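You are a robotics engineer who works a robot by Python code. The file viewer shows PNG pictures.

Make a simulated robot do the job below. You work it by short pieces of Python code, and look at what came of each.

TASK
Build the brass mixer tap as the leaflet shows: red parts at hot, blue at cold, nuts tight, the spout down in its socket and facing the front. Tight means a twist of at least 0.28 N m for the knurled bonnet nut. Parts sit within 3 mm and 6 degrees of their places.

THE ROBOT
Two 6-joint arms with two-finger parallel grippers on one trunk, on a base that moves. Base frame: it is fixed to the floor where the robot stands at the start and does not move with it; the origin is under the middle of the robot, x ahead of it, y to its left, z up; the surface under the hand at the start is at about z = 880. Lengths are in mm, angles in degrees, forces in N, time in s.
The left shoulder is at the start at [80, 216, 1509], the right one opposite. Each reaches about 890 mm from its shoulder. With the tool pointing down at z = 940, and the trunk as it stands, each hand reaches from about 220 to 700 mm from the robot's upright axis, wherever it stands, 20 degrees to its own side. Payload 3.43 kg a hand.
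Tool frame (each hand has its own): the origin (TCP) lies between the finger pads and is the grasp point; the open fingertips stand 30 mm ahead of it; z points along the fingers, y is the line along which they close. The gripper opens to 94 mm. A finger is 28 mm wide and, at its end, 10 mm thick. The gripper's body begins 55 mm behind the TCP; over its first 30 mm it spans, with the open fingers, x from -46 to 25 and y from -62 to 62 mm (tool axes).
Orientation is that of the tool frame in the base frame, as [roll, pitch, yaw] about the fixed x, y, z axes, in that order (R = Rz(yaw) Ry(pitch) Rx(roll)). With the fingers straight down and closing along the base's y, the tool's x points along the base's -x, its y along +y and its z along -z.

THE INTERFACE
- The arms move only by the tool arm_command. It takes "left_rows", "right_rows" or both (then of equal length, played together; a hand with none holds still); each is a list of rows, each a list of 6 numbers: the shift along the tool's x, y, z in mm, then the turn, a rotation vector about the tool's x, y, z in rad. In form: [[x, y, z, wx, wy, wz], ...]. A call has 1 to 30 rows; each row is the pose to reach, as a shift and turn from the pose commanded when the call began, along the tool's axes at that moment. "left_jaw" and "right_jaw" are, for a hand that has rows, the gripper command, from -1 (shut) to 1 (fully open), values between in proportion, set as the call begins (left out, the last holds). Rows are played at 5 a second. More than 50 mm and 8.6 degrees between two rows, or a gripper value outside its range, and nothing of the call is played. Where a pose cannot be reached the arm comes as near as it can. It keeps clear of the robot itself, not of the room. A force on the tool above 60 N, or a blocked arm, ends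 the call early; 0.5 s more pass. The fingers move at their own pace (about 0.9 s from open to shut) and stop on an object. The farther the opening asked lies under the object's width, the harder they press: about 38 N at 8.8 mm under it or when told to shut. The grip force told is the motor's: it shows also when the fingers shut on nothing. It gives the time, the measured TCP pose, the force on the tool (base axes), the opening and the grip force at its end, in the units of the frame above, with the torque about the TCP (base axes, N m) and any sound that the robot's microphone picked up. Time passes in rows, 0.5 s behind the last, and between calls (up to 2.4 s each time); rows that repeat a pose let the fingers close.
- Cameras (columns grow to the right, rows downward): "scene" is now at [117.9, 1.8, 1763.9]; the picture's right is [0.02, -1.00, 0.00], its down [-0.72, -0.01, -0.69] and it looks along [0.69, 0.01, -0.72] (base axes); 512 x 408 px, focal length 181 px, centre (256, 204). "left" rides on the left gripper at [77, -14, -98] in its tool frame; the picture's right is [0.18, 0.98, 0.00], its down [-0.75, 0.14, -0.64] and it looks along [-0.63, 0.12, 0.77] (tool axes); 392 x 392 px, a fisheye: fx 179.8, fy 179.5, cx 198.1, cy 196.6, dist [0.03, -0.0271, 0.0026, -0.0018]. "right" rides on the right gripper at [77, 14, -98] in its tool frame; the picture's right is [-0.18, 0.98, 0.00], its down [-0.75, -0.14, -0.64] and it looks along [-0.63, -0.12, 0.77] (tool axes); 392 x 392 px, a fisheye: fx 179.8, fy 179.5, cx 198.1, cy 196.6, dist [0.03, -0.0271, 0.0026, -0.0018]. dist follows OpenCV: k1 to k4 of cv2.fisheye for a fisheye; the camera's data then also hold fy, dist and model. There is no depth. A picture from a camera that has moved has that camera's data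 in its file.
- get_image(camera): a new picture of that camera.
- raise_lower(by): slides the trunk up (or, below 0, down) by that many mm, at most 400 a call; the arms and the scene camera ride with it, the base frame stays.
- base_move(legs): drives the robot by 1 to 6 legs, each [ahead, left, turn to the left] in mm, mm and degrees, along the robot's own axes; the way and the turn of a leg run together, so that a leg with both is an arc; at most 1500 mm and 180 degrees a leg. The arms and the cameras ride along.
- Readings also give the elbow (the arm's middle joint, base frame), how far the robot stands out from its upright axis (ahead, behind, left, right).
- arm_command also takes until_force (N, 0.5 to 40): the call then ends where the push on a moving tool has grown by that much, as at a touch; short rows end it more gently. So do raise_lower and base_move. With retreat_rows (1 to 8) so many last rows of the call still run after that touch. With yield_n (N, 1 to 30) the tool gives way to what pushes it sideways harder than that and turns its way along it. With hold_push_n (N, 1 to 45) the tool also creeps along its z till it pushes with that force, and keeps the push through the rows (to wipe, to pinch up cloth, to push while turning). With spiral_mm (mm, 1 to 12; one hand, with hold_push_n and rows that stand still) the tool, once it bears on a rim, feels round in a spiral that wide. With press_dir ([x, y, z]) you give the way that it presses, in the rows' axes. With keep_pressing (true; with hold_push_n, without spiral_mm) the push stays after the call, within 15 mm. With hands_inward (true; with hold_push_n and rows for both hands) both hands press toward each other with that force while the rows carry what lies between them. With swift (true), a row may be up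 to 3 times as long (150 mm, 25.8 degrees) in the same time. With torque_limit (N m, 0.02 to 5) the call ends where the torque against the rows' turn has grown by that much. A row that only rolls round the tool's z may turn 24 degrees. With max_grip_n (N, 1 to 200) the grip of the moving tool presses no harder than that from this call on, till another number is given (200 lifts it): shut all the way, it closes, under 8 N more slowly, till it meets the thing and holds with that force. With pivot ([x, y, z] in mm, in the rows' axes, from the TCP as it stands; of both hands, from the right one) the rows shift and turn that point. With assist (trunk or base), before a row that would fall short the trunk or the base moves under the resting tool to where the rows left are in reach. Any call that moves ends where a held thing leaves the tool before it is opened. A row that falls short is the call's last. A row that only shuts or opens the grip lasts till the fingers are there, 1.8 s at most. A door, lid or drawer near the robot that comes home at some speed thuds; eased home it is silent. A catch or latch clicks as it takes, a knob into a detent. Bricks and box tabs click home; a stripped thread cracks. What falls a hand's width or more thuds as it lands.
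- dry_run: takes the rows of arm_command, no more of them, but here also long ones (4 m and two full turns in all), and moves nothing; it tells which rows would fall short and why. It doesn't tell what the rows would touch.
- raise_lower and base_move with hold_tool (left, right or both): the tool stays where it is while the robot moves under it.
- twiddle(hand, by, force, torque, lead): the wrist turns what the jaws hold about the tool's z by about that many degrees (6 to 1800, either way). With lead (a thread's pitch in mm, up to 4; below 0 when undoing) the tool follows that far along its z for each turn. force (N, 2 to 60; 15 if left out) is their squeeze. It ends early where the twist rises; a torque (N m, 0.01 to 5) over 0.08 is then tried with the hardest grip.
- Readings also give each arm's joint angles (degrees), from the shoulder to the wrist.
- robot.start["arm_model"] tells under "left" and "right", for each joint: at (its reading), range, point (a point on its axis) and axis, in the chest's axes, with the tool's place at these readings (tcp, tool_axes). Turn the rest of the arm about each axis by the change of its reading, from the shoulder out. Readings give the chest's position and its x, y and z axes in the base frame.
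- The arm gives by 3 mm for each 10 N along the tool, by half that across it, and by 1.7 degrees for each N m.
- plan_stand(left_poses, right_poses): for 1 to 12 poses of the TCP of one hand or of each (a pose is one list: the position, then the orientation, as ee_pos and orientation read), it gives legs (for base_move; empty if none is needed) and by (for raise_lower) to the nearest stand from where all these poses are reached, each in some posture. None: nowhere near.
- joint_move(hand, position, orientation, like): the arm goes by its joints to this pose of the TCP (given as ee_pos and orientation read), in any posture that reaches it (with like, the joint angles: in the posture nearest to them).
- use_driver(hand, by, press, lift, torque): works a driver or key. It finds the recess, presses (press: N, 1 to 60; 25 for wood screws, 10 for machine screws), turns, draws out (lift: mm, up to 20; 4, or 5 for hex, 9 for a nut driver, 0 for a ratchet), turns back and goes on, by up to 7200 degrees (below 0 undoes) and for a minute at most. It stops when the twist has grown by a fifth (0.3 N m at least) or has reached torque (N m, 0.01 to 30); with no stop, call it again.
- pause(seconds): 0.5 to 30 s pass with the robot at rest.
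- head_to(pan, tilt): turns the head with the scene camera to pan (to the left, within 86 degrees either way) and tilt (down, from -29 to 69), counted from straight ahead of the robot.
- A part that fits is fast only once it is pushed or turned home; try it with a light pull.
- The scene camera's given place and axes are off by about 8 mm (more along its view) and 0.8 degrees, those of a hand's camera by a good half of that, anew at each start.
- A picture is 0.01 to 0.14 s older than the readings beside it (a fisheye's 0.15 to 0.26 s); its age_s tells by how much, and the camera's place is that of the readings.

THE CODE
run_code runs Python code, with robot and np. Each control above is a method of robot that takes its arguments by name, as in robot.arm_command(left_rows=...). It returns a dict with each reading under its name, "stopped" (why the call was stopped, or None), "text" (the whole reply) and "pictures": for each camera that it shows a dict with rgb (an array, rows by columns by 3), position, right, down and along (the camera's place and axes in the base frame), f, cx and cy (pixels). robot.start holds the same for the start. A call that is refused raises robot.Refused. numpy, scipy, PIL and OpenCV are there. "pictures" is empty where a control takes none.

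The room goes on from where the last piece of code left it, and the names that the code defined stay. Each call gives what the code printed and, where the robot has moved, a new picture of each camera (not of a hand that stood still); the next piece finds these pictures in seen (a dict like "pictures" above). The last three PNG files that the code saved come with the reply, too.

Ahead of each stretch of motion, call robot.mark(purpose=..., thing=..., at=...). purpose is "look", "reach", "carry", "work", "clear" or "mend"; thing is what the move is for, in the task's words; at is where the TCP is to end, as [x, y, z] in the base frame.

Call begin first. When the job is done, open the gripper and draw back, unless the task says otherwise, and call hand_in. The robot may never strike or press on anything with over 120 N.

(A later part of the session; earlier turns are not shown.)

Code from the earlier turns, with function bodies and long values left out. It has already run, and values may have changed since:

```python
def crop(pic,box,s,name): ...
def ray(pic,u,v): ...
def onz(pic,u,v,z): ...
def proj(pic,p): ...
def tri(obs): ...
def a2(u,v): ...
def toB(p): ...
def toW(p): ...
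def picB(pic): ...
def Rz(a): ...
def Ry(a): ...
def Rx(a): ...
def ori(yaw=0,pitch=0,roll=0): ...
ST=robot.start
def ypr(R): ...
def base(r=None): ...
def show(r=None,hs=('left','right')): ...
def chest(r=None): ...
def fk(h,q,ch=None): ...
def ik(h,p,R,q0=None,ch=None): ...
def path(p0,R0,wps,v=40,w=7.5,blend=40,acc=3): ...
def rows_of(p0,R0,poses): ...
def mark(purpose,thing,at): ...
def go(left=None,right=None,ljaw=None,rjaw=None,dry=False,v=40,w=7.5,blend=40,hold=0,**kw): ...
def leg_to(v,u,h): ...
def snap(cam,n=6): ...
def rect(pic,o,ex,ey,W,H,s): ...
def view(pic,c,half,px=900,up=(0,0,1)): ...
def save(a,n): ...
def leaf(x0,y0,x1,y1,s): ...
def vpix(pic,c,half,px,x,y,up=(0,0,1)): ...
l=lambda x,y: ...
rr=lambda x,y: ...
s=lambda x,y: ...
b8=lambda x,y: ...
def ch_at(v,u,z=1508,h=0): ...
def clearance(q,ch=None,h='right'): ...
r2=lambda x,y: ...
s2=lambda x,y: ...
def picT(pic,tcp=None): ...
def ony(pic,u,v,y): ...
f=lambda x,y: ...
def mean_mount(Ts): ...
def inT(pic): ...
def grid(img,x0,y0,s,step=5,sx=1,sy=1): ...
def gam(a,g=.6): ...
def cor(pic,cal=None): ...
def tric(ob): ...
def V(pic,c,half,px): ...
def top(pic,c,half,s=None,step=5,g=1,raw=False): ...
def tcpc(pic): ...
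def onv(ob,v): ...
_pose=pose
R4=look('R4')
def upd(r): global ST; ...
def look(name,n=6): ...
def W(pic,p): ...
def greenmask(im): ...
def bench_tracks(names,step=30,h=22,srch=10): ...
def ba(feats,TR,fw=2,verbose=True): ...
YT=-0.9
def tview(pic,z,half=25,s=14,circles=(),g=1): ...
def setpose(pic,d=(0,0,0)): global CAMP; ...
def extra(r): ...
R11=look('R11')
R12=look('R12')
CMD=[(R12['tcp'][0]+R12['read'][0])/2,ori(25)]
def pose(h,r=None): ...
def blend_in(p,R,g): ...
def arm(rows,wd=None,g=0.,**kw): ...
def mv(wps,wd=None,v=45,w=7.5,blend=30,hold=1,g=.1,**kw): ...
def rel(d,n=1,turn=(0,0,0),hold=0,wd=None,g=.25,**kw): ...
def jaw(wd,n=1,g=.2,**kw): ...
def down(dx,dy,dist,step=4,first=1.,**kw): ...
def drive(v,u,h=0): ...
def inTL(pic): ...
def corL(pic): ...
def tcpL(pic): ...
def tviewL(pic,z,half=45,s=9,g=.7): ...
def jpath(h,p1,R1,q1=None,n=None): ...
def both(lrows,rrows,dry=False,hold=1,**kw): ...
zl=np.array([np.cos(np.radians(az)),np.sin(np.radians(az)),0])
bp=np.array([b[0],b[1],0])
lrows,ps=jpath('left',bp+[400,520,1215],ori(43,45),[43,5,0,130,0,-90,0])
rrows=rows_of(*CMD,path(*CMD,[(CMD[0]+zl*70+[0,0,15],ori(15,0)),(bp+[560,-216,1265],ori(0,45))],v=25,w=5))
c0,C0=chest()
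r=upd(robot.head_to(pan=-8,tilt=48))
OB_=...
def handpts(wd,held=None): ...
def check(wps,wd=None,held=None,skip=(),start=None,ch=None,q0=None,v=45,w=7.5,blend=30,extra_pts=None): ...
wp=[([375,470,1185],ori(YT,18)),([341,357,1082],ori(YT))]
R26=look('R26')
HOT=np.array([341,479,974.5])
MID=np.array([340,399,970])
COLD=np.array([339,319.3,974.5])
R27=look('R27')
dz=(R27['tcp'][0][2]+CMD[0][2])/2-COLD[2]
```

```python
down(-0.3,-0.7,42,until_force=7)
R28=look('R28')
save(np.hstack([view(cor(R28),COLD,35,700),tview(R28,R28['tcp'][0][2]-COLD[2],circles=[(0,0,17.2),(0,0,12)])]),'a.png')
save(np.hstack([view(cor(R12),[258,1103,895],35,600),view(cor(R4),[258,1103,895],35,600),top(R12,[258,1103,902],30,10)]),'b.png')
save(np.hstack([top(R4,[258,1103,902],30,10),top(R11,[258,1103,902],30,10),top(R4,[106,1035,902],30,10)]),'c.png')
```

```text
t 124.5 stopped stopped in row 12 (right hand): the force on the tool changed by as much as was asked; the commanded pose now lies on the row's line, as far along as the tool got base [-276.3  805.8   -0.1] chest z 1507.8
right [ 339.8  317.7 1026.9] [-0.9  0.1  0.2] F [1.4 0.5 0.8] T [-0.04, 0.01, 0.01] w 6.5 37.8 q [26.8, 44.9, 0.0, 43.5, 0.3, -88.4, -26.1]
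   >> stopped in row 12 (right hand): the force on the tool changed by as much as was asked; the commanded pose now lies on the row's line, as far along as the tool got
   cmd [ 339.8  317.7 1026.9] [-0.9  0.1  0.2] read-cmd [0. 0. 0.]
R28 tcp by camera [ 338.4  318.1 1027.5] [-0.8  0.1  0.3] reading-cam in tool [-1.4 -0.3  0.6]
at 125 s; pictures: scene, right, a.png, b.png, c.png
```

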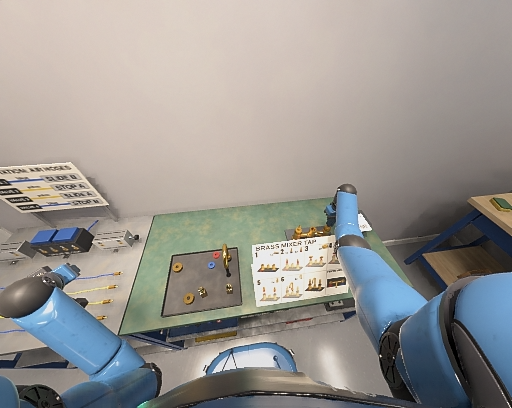

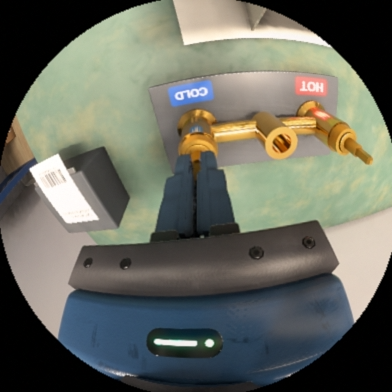

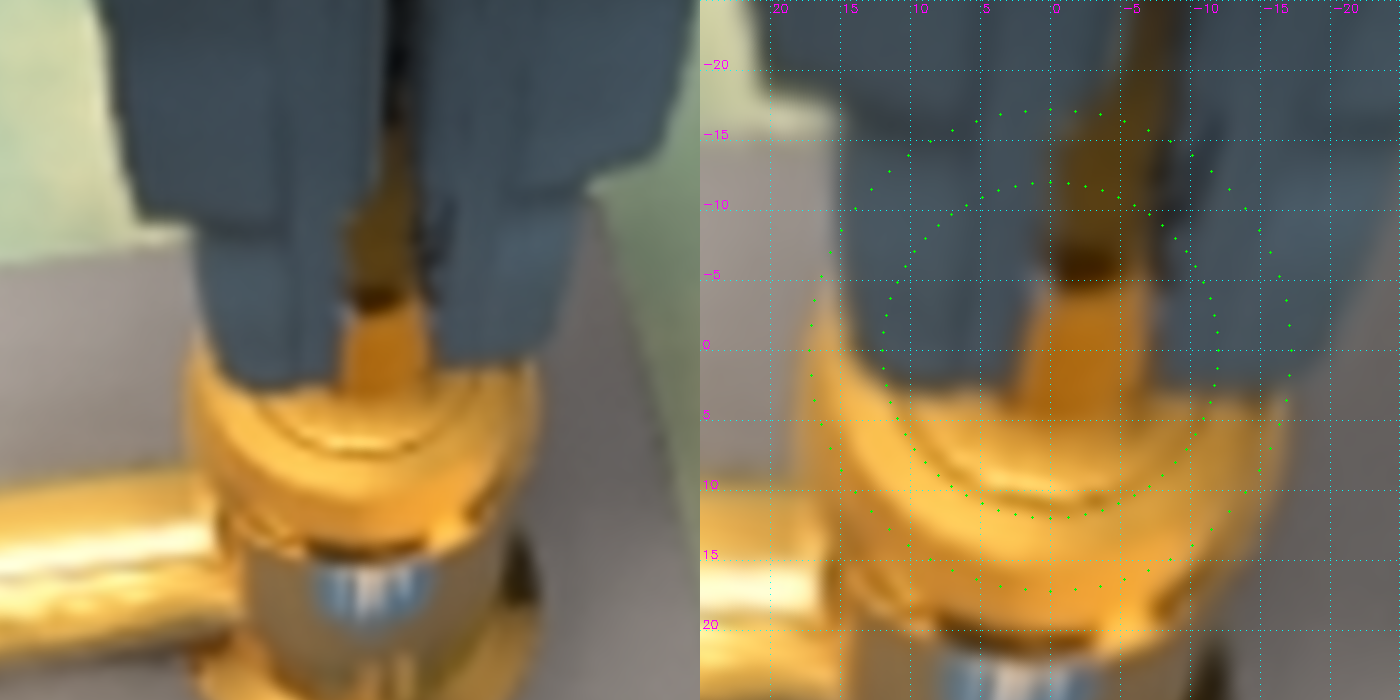

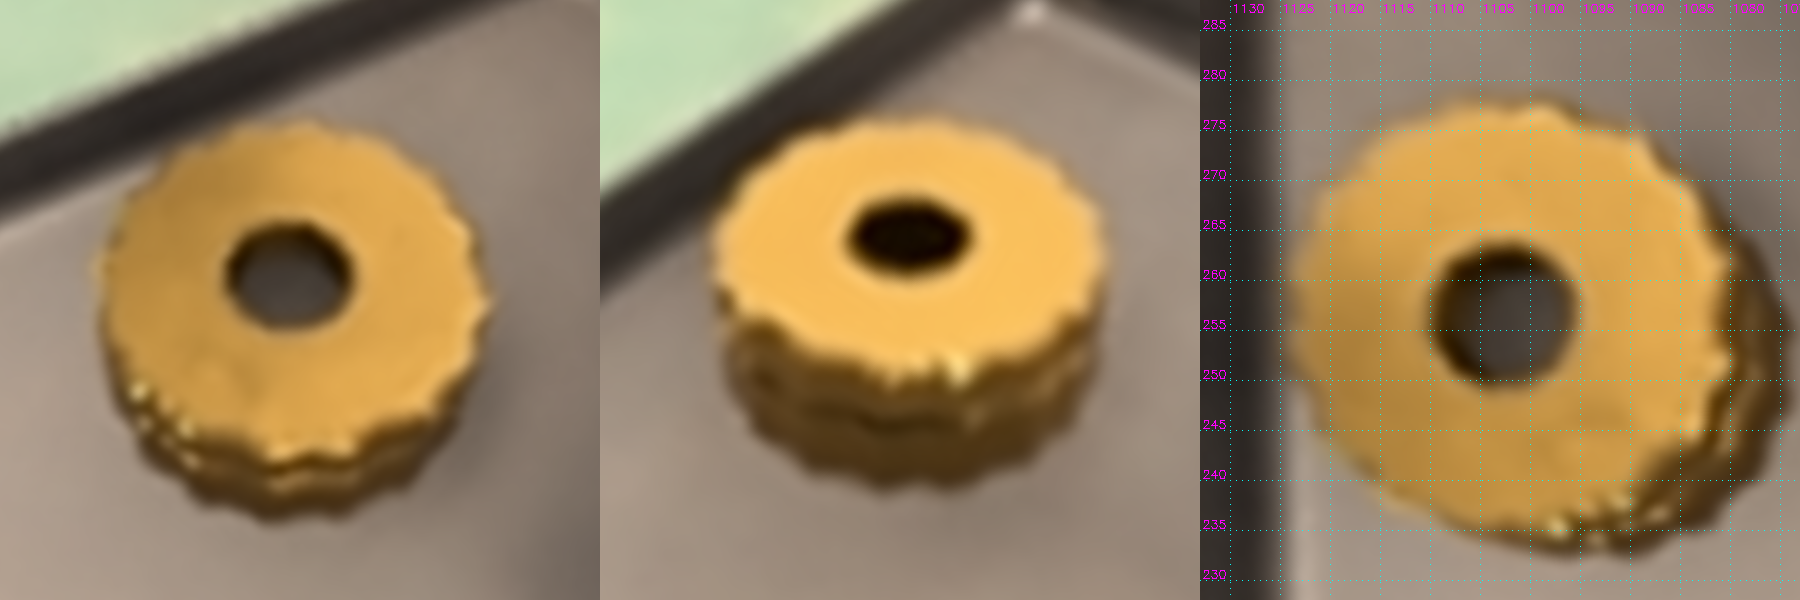

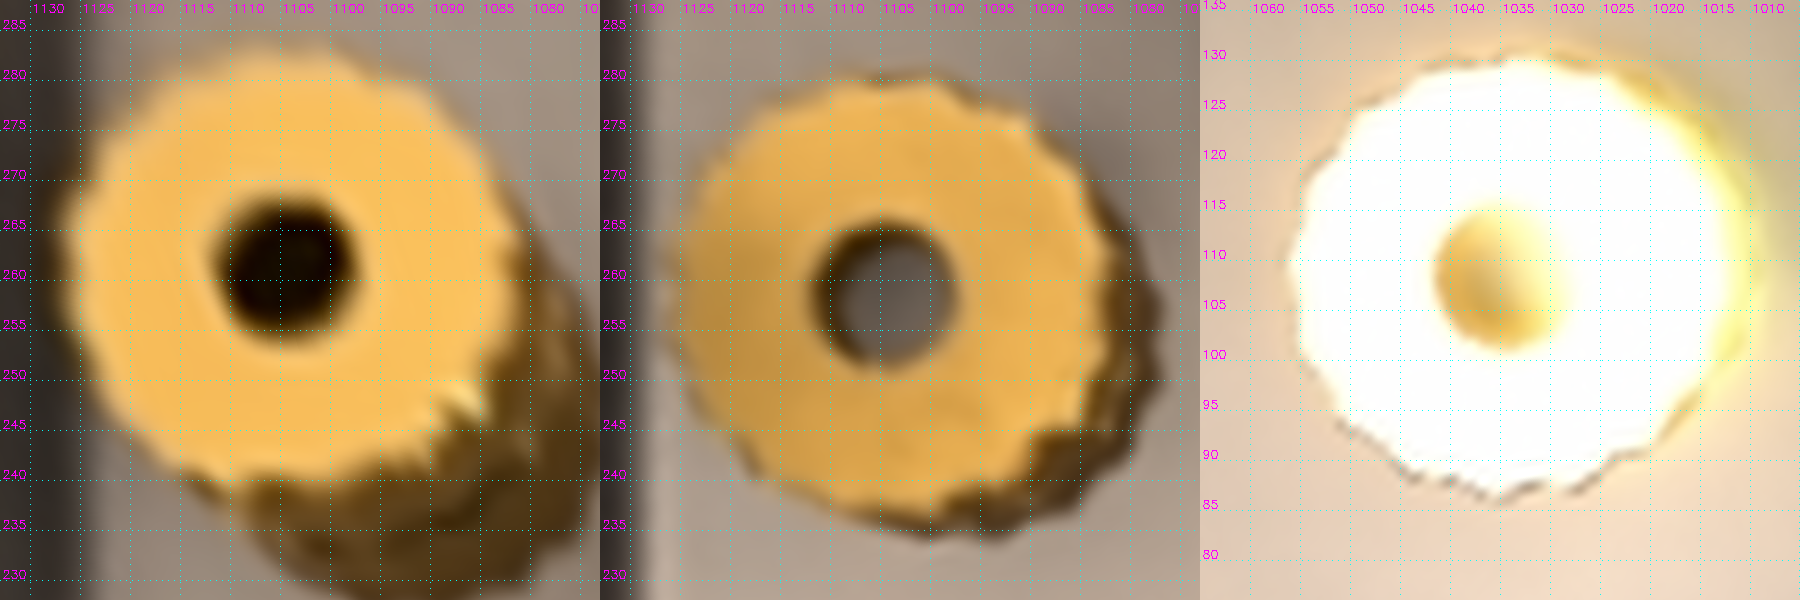

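```python
HOT=np.array([341.7,478.4,974.7]);MID=np.array([340.4,398.5,970]);COLD=np.array([339.1,318.6,974.7])
OB_['coldstem']=[339.1,318.6,7,1015]
mark('clear','blue cartridge',[339,319,1078])
jaw(22)
mark('reach','first bonnet nut',[108,1034.5,919])
wp=[([339,319,1085],ori(YT)),([345,700,1100],ori(20)),([300,900,1130],ori(45,8)),([115,1036,1050],ori(75)),([108,1034.5,950],ori(75))]
print(check(wp,wd=58)); print(check(wp,wd=22)); print(check([([108,1034.5,919],ori(75))],wd=58,start=(np.array([108,1034.5,950.]),ori(75))))
go(right=wp,dry=True,v=45,blend=30)
```

```text
t 125.3 stopped None base [-276.4  805.9   -0.1] chest z 1507.9
right [ 337.4  319.4 1025.7] [-0.9  0.2  0.2] F [ 0.  -0.8 -0.2] T [0.01, -0.01, -0.02] w 22.6 0.0 q [26.8, 44.5, 0.0, 44.0, 0.2, -88.5, -26.1]
   >> left_mean force: [0.23, -0.24, 0.15]
   >> right_mean force: [0.43, -0.17, 0.55]
   cmd [ 338.7  319.1 1026.7] [-0.9  0.1  0.1] read-cmd [-1.3  0.3 -1. ]
rows 25 forearm clearance 52.4 ik err 0.0 wrist -111.0 elbow 47.0 roll -26.0 -9.0 {'hotstem': 44, 'mid': 35, 'cold': 24, 'sp2': 30, 'hL': 27, 'nutF': 17, 'coldstem': 22, 'easel': 30}
True
rows 25 forearm clearance 52.4 ik err 0.0 wrist -111.0 elbow 47.0 roll -26.0 -9.0 {'cold': 23, 'sp2': 34, 'hL': 27, 'nutF': 15, 'coldstem': 4, 'easel': 30}
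False
rows 3 forearm clearance 176.3 ik err 0.0 wrist -82.0 elbow 42.0 roll -19.0 -19.0 {'hL': 12, 'nutF': 7}
False
25 every row is in reach
at 125 s; pictures: scene, right
```

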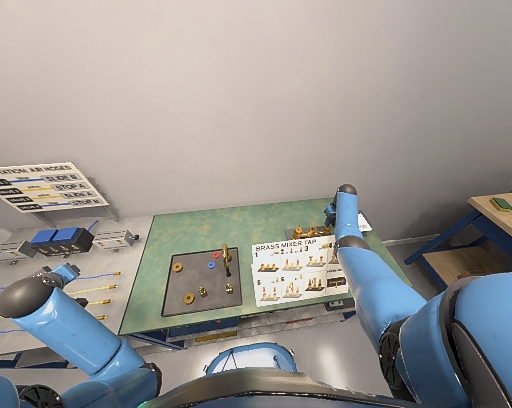

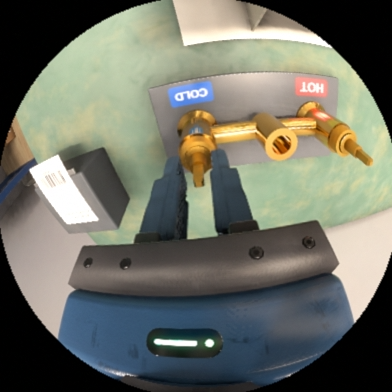

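```python
mv(wp,wd=58,hold=2)
R29=look('R29')
def tz(pic): return (pic['tcp'][0][2]+pic['read'][0][2]+CMD[0][2])/3
save(np.hstack([tview(R29,tz(R29)-905,35,10,circles=[(0,0,22),(0,0,7.5)]),view(cor(R29),[115,930,930],120,700)]),'a.png')
```

```text
t 130.8 stopped None base [-276.4  805.9   -0.1] chest z 1508.8
right [ 108.9 1032.9  948.5] [74.9 -0.   0.2] F [-0.5  0.5  0.1] T [0.03, 0.03, 0.0] w 58.4 0.1 q [-55.6, 32.7, 0.0, 51.4, 0.2, -84.2, -19.4]
   >> left_mean force: [-0.27, -0.66, -0.22]
   >> right_mean force: [-0.06, 0.07, -0.23]
   cmd [ 108.1 1034.4  949.8] [75.  0.  0.] read-cmd [ 0.8 -1.5 -1.3]
R29 tcp by camera [ 109.1 1033.9  949.8] [74.8  0.   0.2] reading-cam in tool [ 1.1 -0.   1.3]
at 131 s; pictures: scene, right, a.png
```

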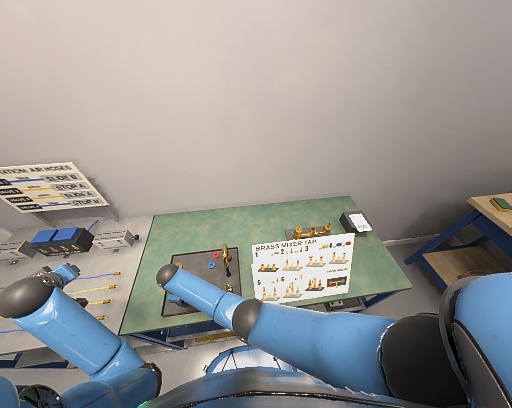

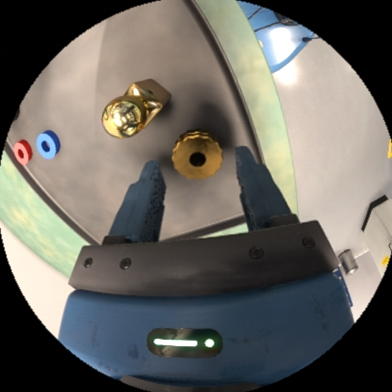

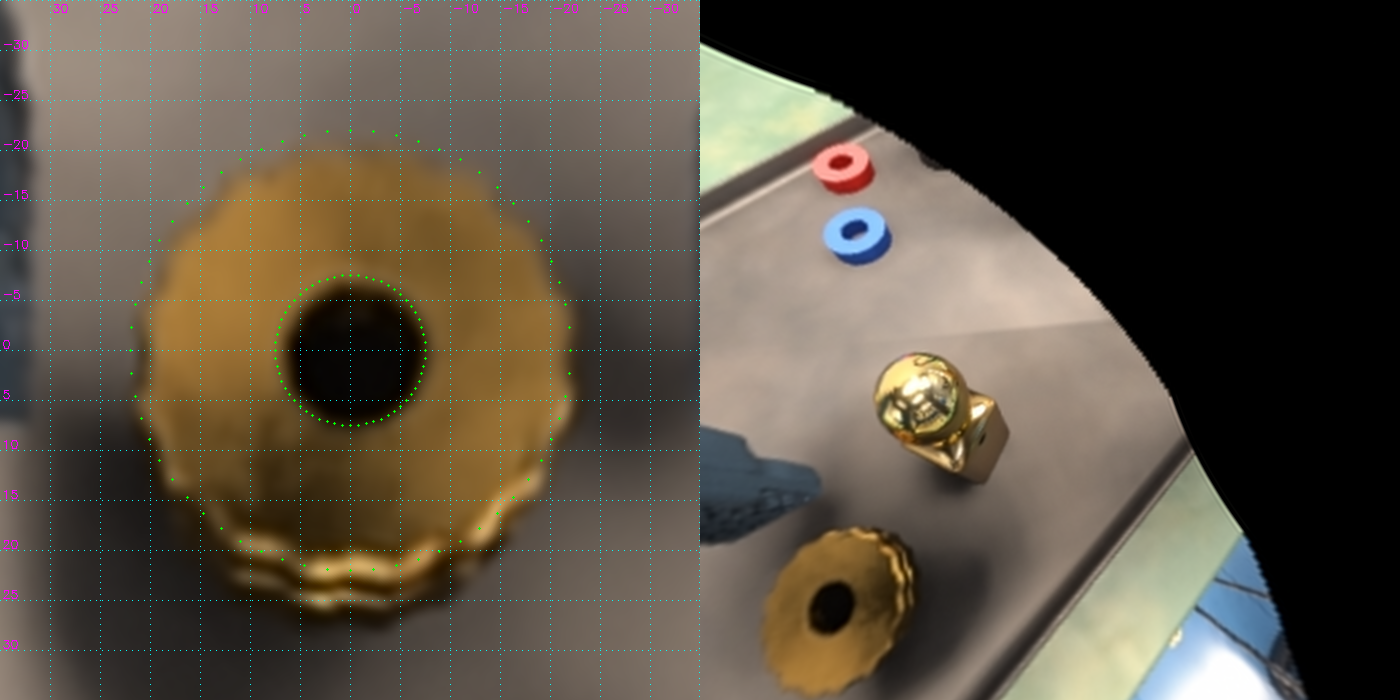

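```python
mv([(CMD[0]+CMD[1]@[0.3,-0.5,0]+[0,0,918-CMD[0][2]],CMD[1])],wd=54,v=20,hold=1,g=.2)
R30=look('R30')
save(np.hstack([tview(R30,tz(R30)-904,35,10,circles=[(0,0,22),(0,0,7.5)]),tview(R30,tz(R30)-884,35,10,circles=[(0,0,22)],g=.6)]),'a.png')
save(view(cor(R30),[120,970,930],55,700),'b.png')
```

```text
t 132.2 stopped None base [-276.4  805.9   -0.1] chest z 1508.8
right [ 109.  1035.1  917.6] [74.9 -0.   0.2] F [-0.6  0.3 -0.7] T [-0.04, 0.01, -0.01] w 54.1 0.1 q [-55.6, 35.5, 0.0, 40.5, 0.2, -76.1, -19.4]
   cmd [ 108.6 1034.2  917.9] [75.   0.   0.1] read-cmd [ 0.4  0.9 -0.3]
R30 tcp by camera [ 109.2 1034.4  919.4] [74.9  0.1  0.2] reading-cam in tool [-0.6  0.3  1.8]
at 132 s; pictures: scene, right, a.png, b.png
```

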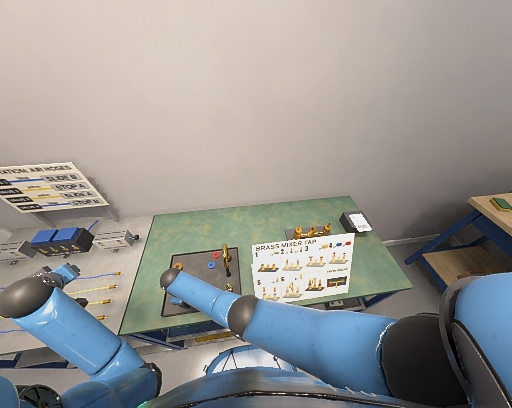

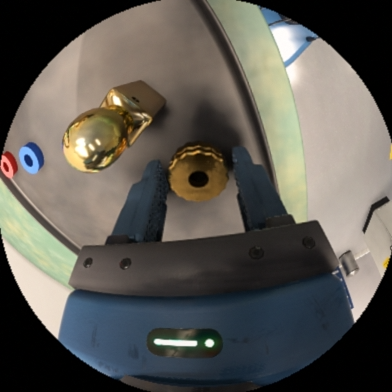

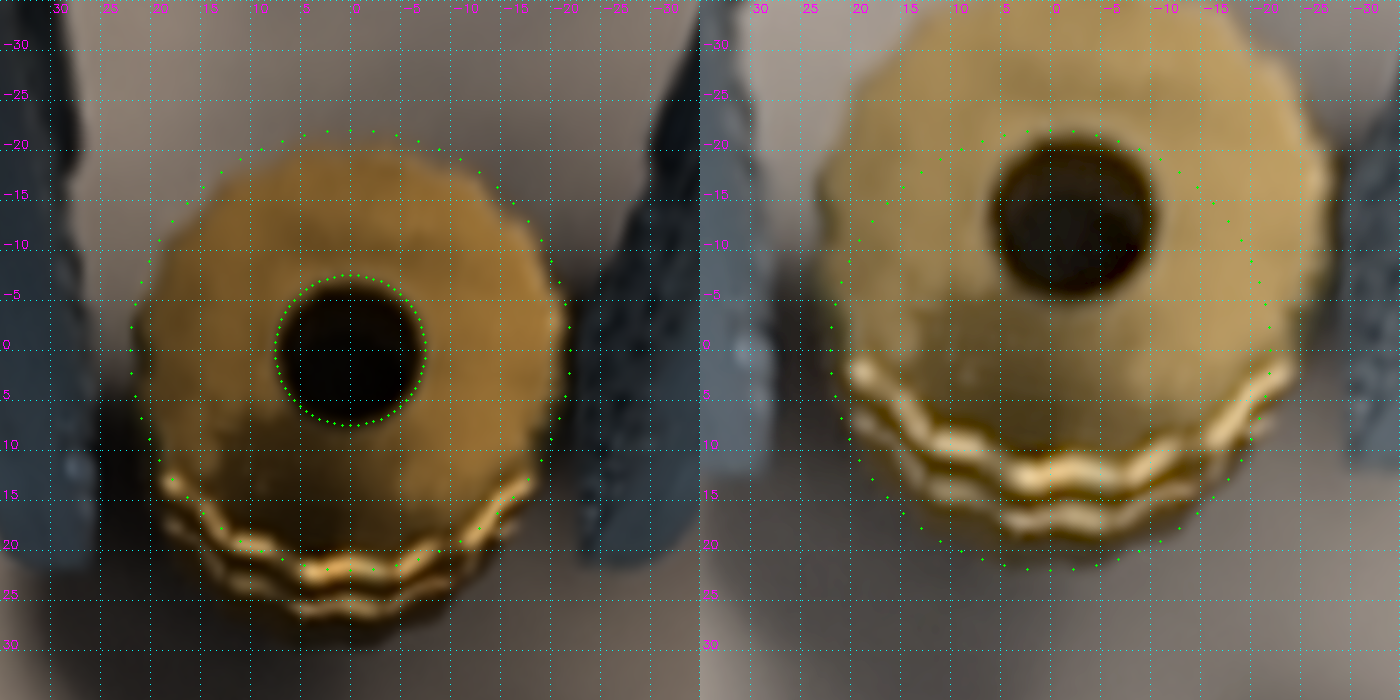

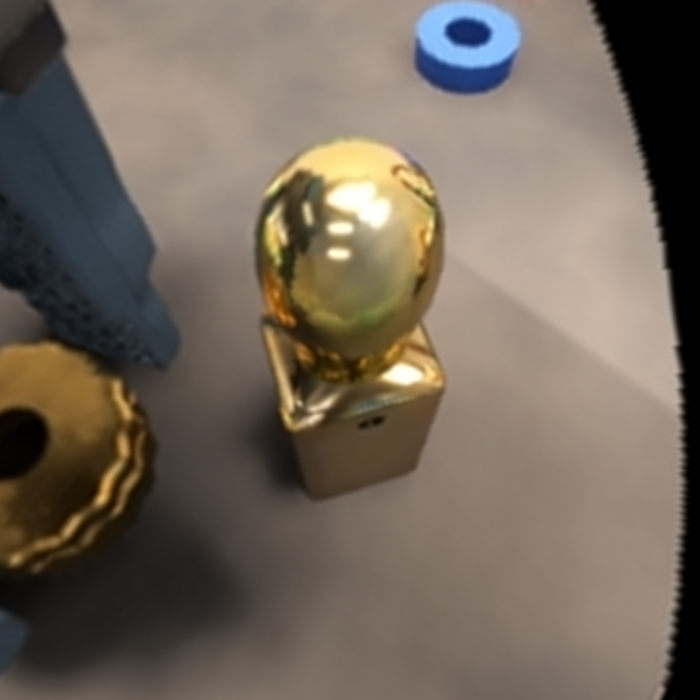

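```python
jaw(0)
assert 39<ST['right_grip_width']<46
del OB_['nutF']
mark('carry','first bonnet nut to the cold pillar',[339,318.6,1005])
YN=YT+90
wp=[([115,1036,1050],ori(75)),([305,900,1135],ori(78,6)),([345,700,1105],ori(82)),([COLD[0],COLD[1]+30,1085],ori(YN)),([COLD[0],COLD[1],1057],ori(YN))]
ok=check(wp,held=(22,34.5),skip=('coldstem',)); check(wp,held=(22,34.5)); go(right=wp,dry=True,v=45,blend=30)
assert ok
mv(wp,hold=3)
R31=look('R31')
save(np.hstack([tview(R31,tz(R31)-COLD[2],35,10,circles=[(0,0,17.2),(0,0,12)]),tview(R31,14.3,35,10,circles=[(0,0,22),(0,0,7.5)],g=.6)]),'a.png')
```

```text
t 133.2 stopped None base [-276.4  805.9   -0.1] chest z 1508.8
right [ 109.5 1035.1  917.6] [74.9 -0.   0.2] F [ 0.8 -0.6  0.7] T [0.01, -0.01, 0.01] w 43.8 37.8 q [-55.6, 35.7, 0.0, 40.2, 0.2, -76.0, -19.4]
   >> left_mean force: [0.04, 0.06, -0.14]
   >> right_mean force: [-0.31, 0.04, -0.04]
   cmd [ 108.7 1034.4  917.9] [75.   0.   0.1] read-cmd [ 0.7  0.8 -0.3]
rows 25 forearm clearance 54.4 ik err 0.0 wrist -111.0 elbow 46.0 roll -116.0 -19.0 {'hotstem': 41, 'sp2': 36, 'hL': 12}
rows 25 forearm clearance 54.4 ik err 0.0 wrist -111.0 elbow 46.0 roll -116.0 -19.0 {'hotstem': 41, 'sp2': 36, 'hL': 12, 'coldstem': 8}
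25 every row is in reach
t 138.9 stopped None base [-276.4  805.9   -0.1] chest z 1508.9
right [ 338.6  317.3 1057.4] [88.9 -0.   0. ] F [ 0.5  0.1 -1.8] T [0.01, 0.03, -0.04] w 43.8 37.8 q [26.8, 44.4, 0.0, 49.8, 0.0, -94.2, -115.8]
   >> left_mean force: [-0.05, 0.3, 0.17]
   >> right_mean force: [-0.07, -0.12, -1.49]
   cmd [ 339.1  318.4 1057.1] [89.1 -0.  -0. ] read-cmd [-0.5 -1.1  0.3]
R31 tcp by camera [ 339.4  317.6 1057.6] [88.8  0.   0. ] reading-cam in tool [0.3 0.8 0.2]
at 139 s; pictures: scene, right, a.png
```

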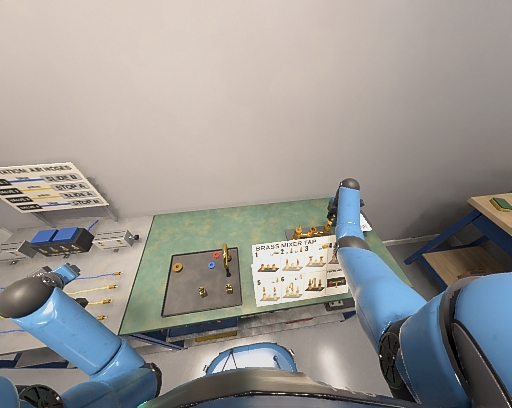

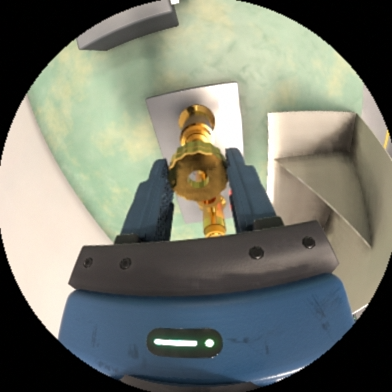

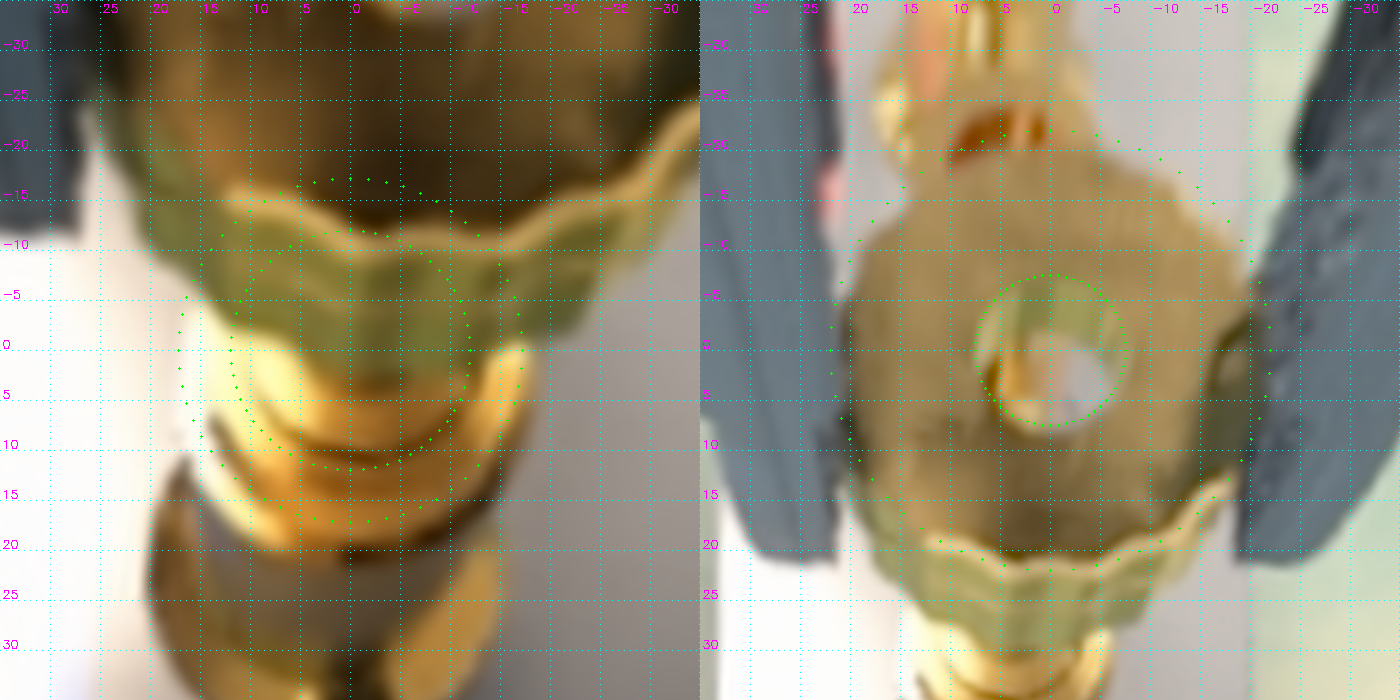

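```python
down(-1.1,-0.8,63,step=5,until_force=5)
R32=look('R32')
save(np.hstack([view(cor(R32),COLD+[0,0,10],45,700),tview(R32,14.3,35,10,circles=[(0,0,22),(0,0,7.5)],g=.6)]),'a.png')
```

```text
t 142.1 stopped stopped in row 14 (right hand): the force on the tool changed by as much as was asked; the commanded pose now lies on the row's line, as far along as the tool got base [-276.4  805.9   -0.1] chest z 1508.8
right [ 339.4  319.6 1002.6] [88.9 -0.   0.1] F [-0.4 -1.6 -1.7] T [0.01, 0.02, -0.03] w 43.8 37.7 q [26.6, 47.0, 0.0, 35.0, 0.0, -82.1, -115.6]
   >> stopped in row 14 (right hand): the force on the tool changed by as much as was asked; the commanded pose now lies on the row's line, as far along as the tool got
   cmd [ 339.4  319.6 1002.6] [88.9  0.   0.1] read-cmd [0. 0. 0.]
R32 tcp by camera [ 341.2  319.2 1002.7] [88.8  0.1  0.1] reading-cam in tool [-0.3  1.8  0.1]
at 142 s; pictures: scene, right, a.png
```

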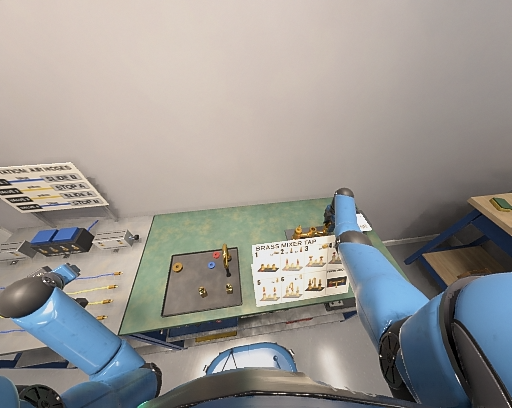

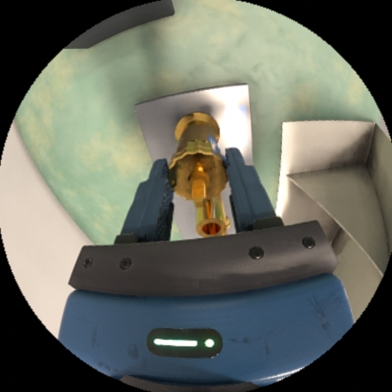

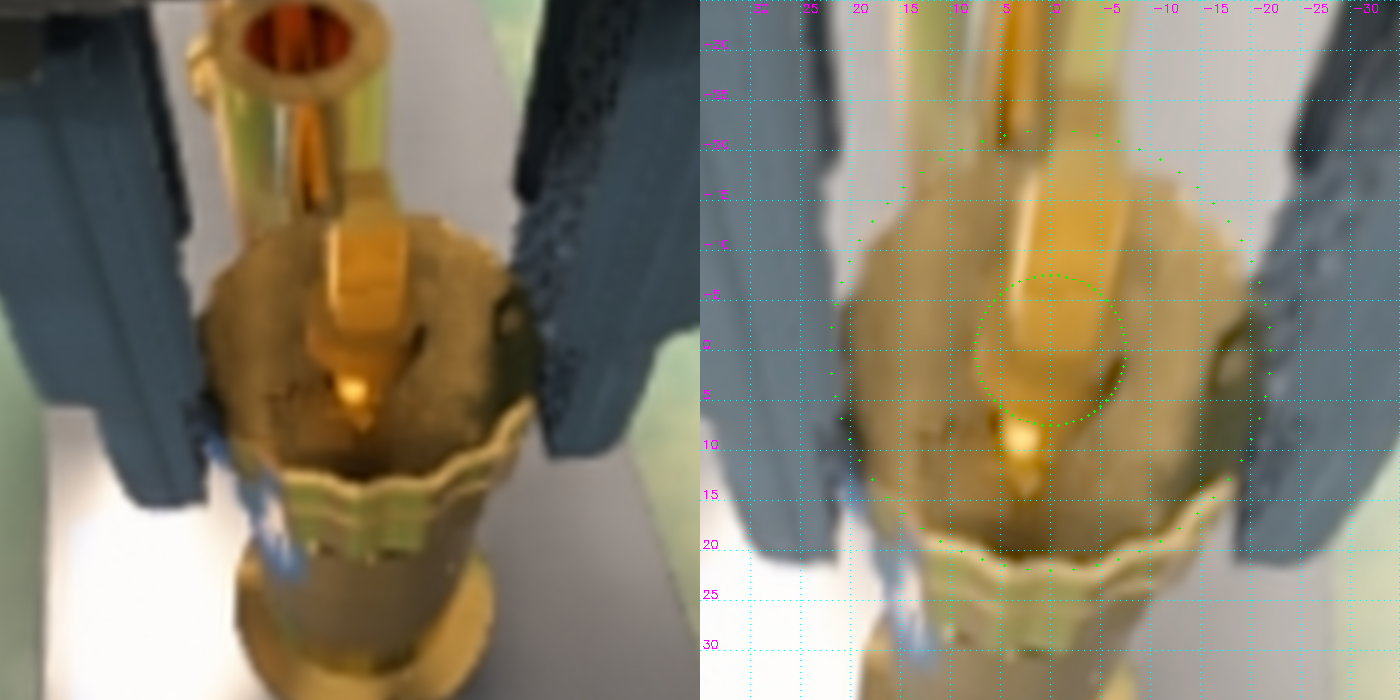

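```python
mark('work','screw on the cold bonnet nut',[339.5,319,997])
print(ST["right joints allow a turn about the tool's z of"])
def zfk(): return fk('right',ST['right_joint angles'])[0]
print(zfk())
r=arm([[0,0,0,0,0,np.radians(a)] for a in np.r_[8,np.arange(20,261,20)]],hold_push_n=4,torque_limit=0.25); print(zfk())
R33=look('R33')
save(np.hstack([view(cor(R33),COLD+[0,0,10],45,700),tview(R33,14.3,35,10,circles=[(0,0,22),(0,0,7.5)],g=.6)]),'a.png')
```

```text
[280.0, -50.0]
[ 340.2  319.4 1003.2]
t 145.7 stopped None base [-276.4  805.9   -0.1] chest z 1508.3
right [ 340.3  318.1 1000.7] [-171.1   -0.     0. ] F [-3.1 -1.4  1.2] T [0.01, -0.02, 0.02] w 43.8 37.8 q [26.6, 47.2, 0.0, 34.4, -0.2, -81.6, 144.4]
   cmd [ 340.3  318.1 1000.7] [-171.1   -0.     0. ] read-cmd [0. 0. 0.]
[ 340.5  318.8 1001.9]
R33 tcp by camera [ 339.6  319.9 1002.3] [-171.1    0.2    0.1] reading-cam in tool [0.4 1.9 1.6]
at 146 s; pictures: scene, right, a.png
```

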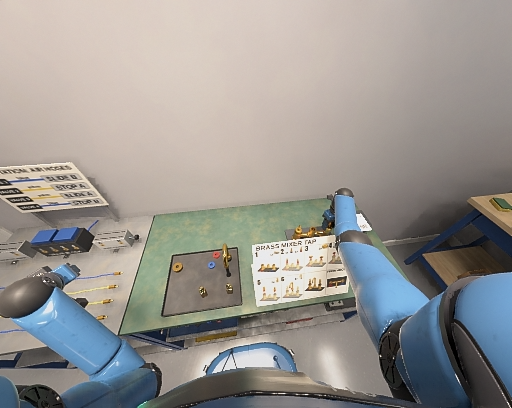

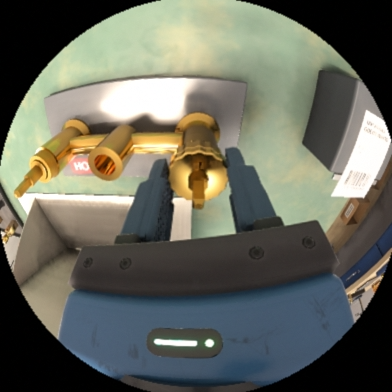

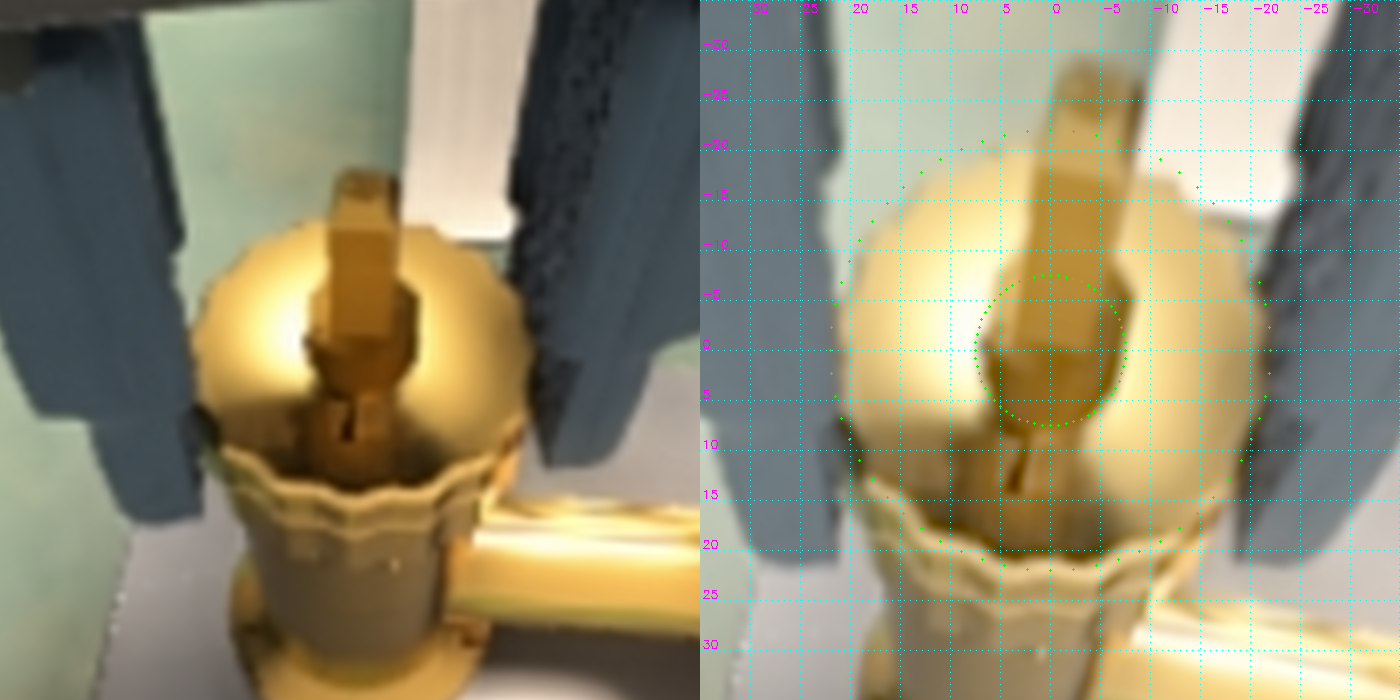

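```python
r=upd(robot.twiddle(hand='right',by=1500,force=15,torque=0.42,lead=1.75)); show(r,['right']); extra(r); print(zfk())
blend_in(*_pose('right'),1.)
R34=look('R34')
save(np.hstack([view(cor(R34),COLD+[0,0,10],45,700),tview(R34,14.3,35,10,circles=[(0,0,22),(0,0,7.5)],g=.6)]),'a.png')
```

```text
t 197.3 stopped the twist at the wrist rose to the torque asked for base [-276.3  805.9   -0.1] chest z 1508.1
right [340.3 318.5 998.9] [-42.3   0.7  -0. ] F [-0.2  0.8  0.1] T [-0.03, -0.0, 0.01] w 66.2 0.0 q [26.6, 46.6, 0.0, 34.9, -0.2, -80.8, 15.6]
   >> left_mean force: [0.12, -0.09, 0.27]
   >> right_mean force: [-0.56, 0.35, 0.11]
   >> fingers rolled: 825.0
   >> strokes: 8
[340.4 318.9 997.7]
R34 tcp by camera [339.5 319.9 997.8] [-42.3   0.6  -0. ] reading-cam in tool [-1.5 -0.5 -1.1]
at 197 s; pictures: scene, right, a.png
```

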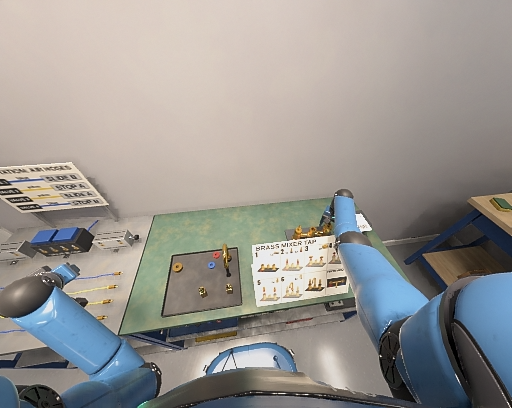

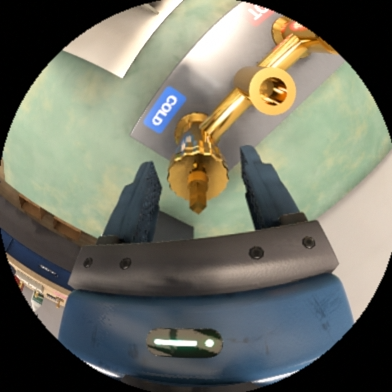

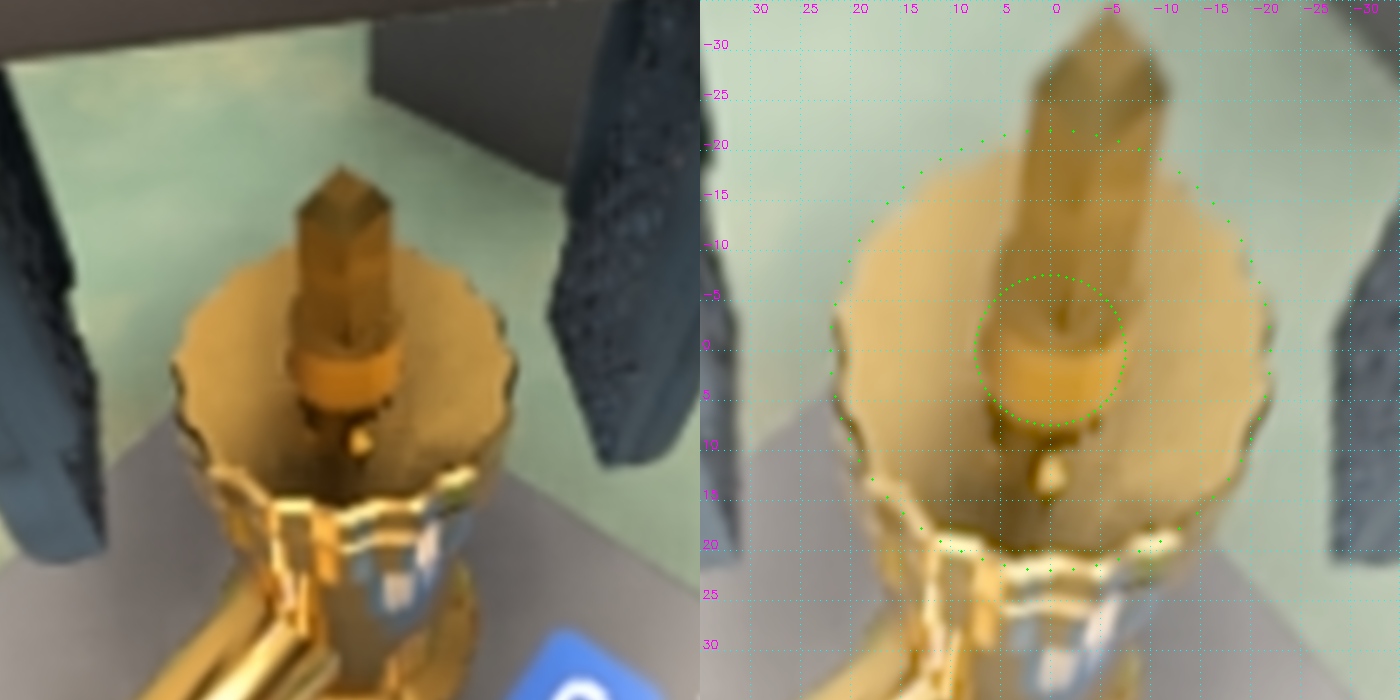

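```python
OB_['cold'][3]=985; COLD=np.array([339.6,319.0,974.7])
blend_in(*R34['tcp'],.5)
mark('reach','second bonnet nut',[257,1103,918])
wp=[([340,319,1080],ori(-38)),([345,700,1110],ori(30)),([300,860,1135],ori(62)),([257,943,1125],ori(85))]
ok=check(wp); go(right=wp,dry=True,v=45,blend=30)
for z in(1508,1483):
    ch=ch_at(-272.5,967,z)
    for p in([257,1103,918.],HOT+[0,0,23],MID+[0,0,100]):
        q,e=ik('right',np.array(p),ori(0),[0,40,0,40,0,-80,0],ch); print(z,q,round(e,1),clearance(q,ch))
assert ok
mv(wp,wd=58,hold=0)
drive(-276,966,0)
```

```text
rows 21 forearm clearance 50.5 ik err 0.0 wrist -113.0 elbow 40.0 roll -47.0 15.0 {'hotstem': 43, 'mid': 23, 'cold': 7, 'sp2': 39, 'coldstem': 25, 'easel': 33}
21 every row is in reach
1508 [-38.   50.    0.   12.5   0.  -61.8  38. ] 3.7 208.3
1508 [ 27.   47.8   0.   32.6  -0.  -80.4 -27. ] 0.0 50.6
1508 [ 33.5  58.8   0.   23.8  -0.  -82.7 -33.5] 0.0 116.7
1483 [-38.   43.3   0.   30.9   0.  -74.2  38. ] 0.0 190.4
1483 [ 27.   45.6   0.   41.3  -0.  -87.  -27. ] 0.0 31.1
1483 [ 33.5  56.3   0.   33.6  -0.  -89.9 -33.5] 0.0 94.5
Traceback (most recent call last):
  File "code59", line 11, in <module>
    assert ok
           ^^
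AssertionError
at 197 s; pictures: scene
```

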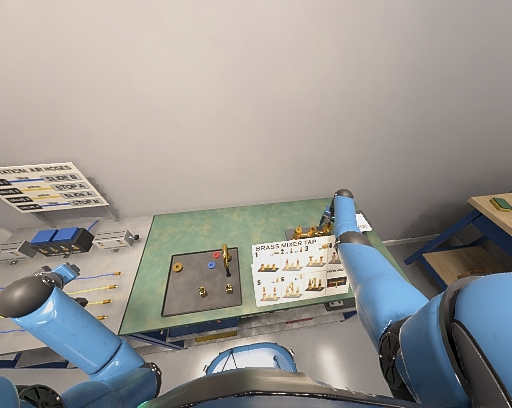

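```python
mv(wp,hold=0)
drive(-276,968,0)
def lift(by):
    z0=chest()[0][2]; r=upd(robot.raise_lower(by=by)); CMD[0][2]+=chest()[0][2]-z0; p,R=_pose('right'); print('   read-cmd',p-CMD[0]); blend_in(p,R,.5); show(r,['right']); extra(r)
lift(-20)
wp=[([257,1103,1060],ori(YN)),([257,1103,950],ori(YN))]
assert check(wp,wd=58)
mv(wp,wd=58,v=35,hold=2,g=.3)
R35=look('R35')
save(tview(R35,tz(R35)-904,35,10,circles=[(0,0,22),(0,0,7.5)]),'a.png')
```

```text
t 202.0 stopped None base [-276.4  805.9   -0.1] chest z 1508.1
right [ 255.3  942.2 1126.3] [85.2 -0.2 -0.1] F [-0.6 -0.2 -0.1] T [0.02, 0.04, 0.0] w 66.2 0.1 q [-38.3, 40.0, 0.0, 70.6, -0.3, -110.5, -46.9]
   cmd [ 256.8  942.9 1125.1] [85. -0. -0.] read-cmd [-1.5 -0.7  1.2]
   read-cmd [-2.2 -0.3  1.2]
t 204.2 stopped None base [-277.2  969.8    0.1] chest z 1507.3
right [ 254.3 1109.6 1125.2] [85.8 -0.1 -0.2] F [-0.8  0.5  0.2] T [-0.03, -0.02, 0.01] w 66.2 0.1 q [-38.2, 39.9, 0.0, 70.8, -0.1, -110.5, -47.4]
   read-cmd [-1.6 -1.7  1.4]
t 205.2 stopped None base [-277.1  969.5    0.1] chest z 1488.1
right [ 254.  1108.1 1106.7] [85.8 -0.  -0.2] F [-0.3 -0.5  1.1] T [0.04, -0.03, 0.02] w 66.2 0.1 q [-38.2, 39.9, 0.0, 70.6, -0.1, -110.4, -47.4]
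rows 6 forearm clearance 190.0 ik err 0.0 wrist -108.0 elbow 42.0 roll -51.0 -49.0 {'nutB': 16}
t 207.1 stopped None base [-277.1  969.4    0.1] chest z 1488.1
right [ 254.2 1101.1  950.2] [89.3 -0.1 -0. ] F [0.3 0.3 0. ] T [-0.01, -0.01, -0.02] w 58.1 0.2 q [-37.7, 39.2, 0.0, 44.0, -0.1, -83.2, -51.4]
   >> left_mean force: [-0.25, 0.11, 0.15]
   >> right_mean force: [0.0, -0.48, -0.03]
   cmd [ 256.1 1102.5  950.1] [89.2 -0.  -0. ] read-cmd [-2.  -1.3  0.1]
R35 tcp by camera [ 255.5 1101.8  950.7] [89.2 -0.1 -0. ] reading-cam in tool [0.6 1.4 0.5]
at 207 s; pictures: scene, right, left, a.png
```

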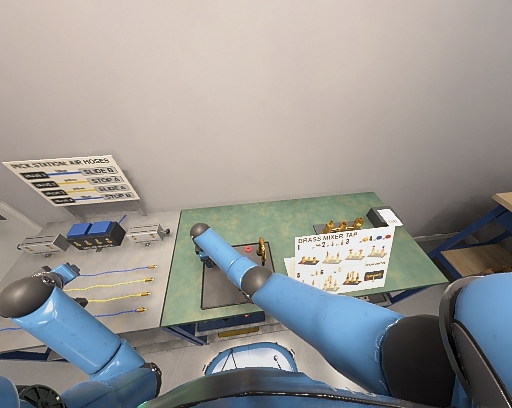

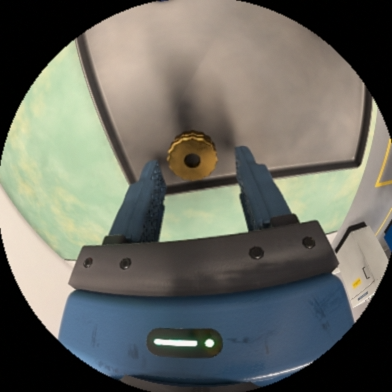

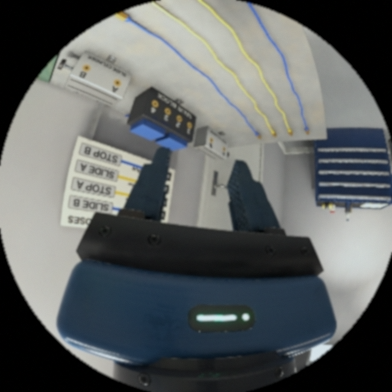

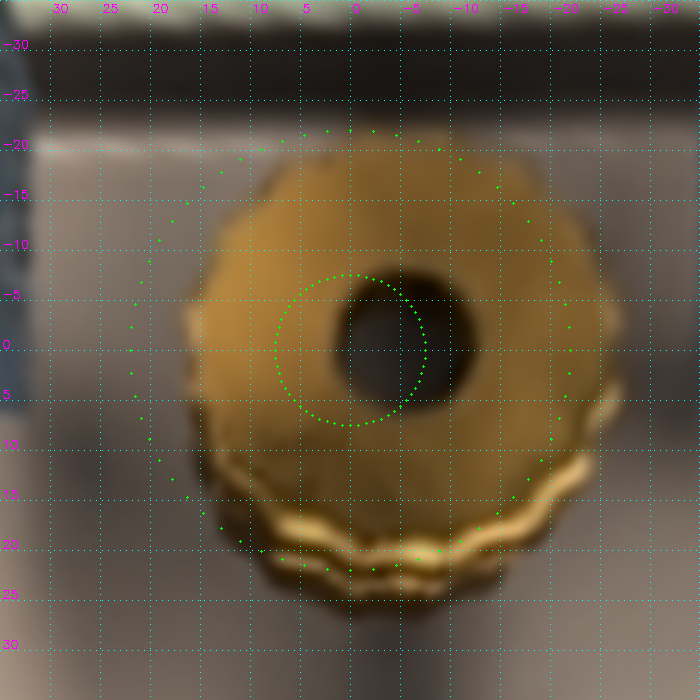

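```python
def sync(pic,g=.5): blend_in((pic['tcp'][0]+pic['read'][0])/2,CMD[1],g)
sync(R35,.7)
t=CMD[0]+CMD[1]@[-1,-5.2,0]
mv([(t-[0,0,10],CMD[1]),([t[0],t[1],918],CMD[1])],wd=54,v=15,blend=5,hold=1,g=.2)
R36=look('R36')
save(tview(R36,tz(R36)-904,35,10,circles=[(0,0,22),(0,0,7.5)]),'a.png')
```

```text
t 208.5 stopped None base [-277.1  969.4    0.1] chest z 1488.1
right [ 261.8 1103.1  918.1] [89.3 -0.1 -0. ] F [-0.4  0.1  0. ] T [0.01, -0.03, -0.01] w 54.1 0.1 q [-37.4, 47.4, 0.0, 21.7, -0.1, -69.2, -51.7]
   cmd [ 260.7 1102.8  918. ] [89.2 -0.  -0. ] read-cmd [1.1 0.4 0.1]
R36 tcp by camera [ 261.8 1103.8  918.2] [89.2 -0.2  0.1] reading-cam in tool [0.6 0.  0.1]
at 208 s; pictures: scene, right, a.png
```

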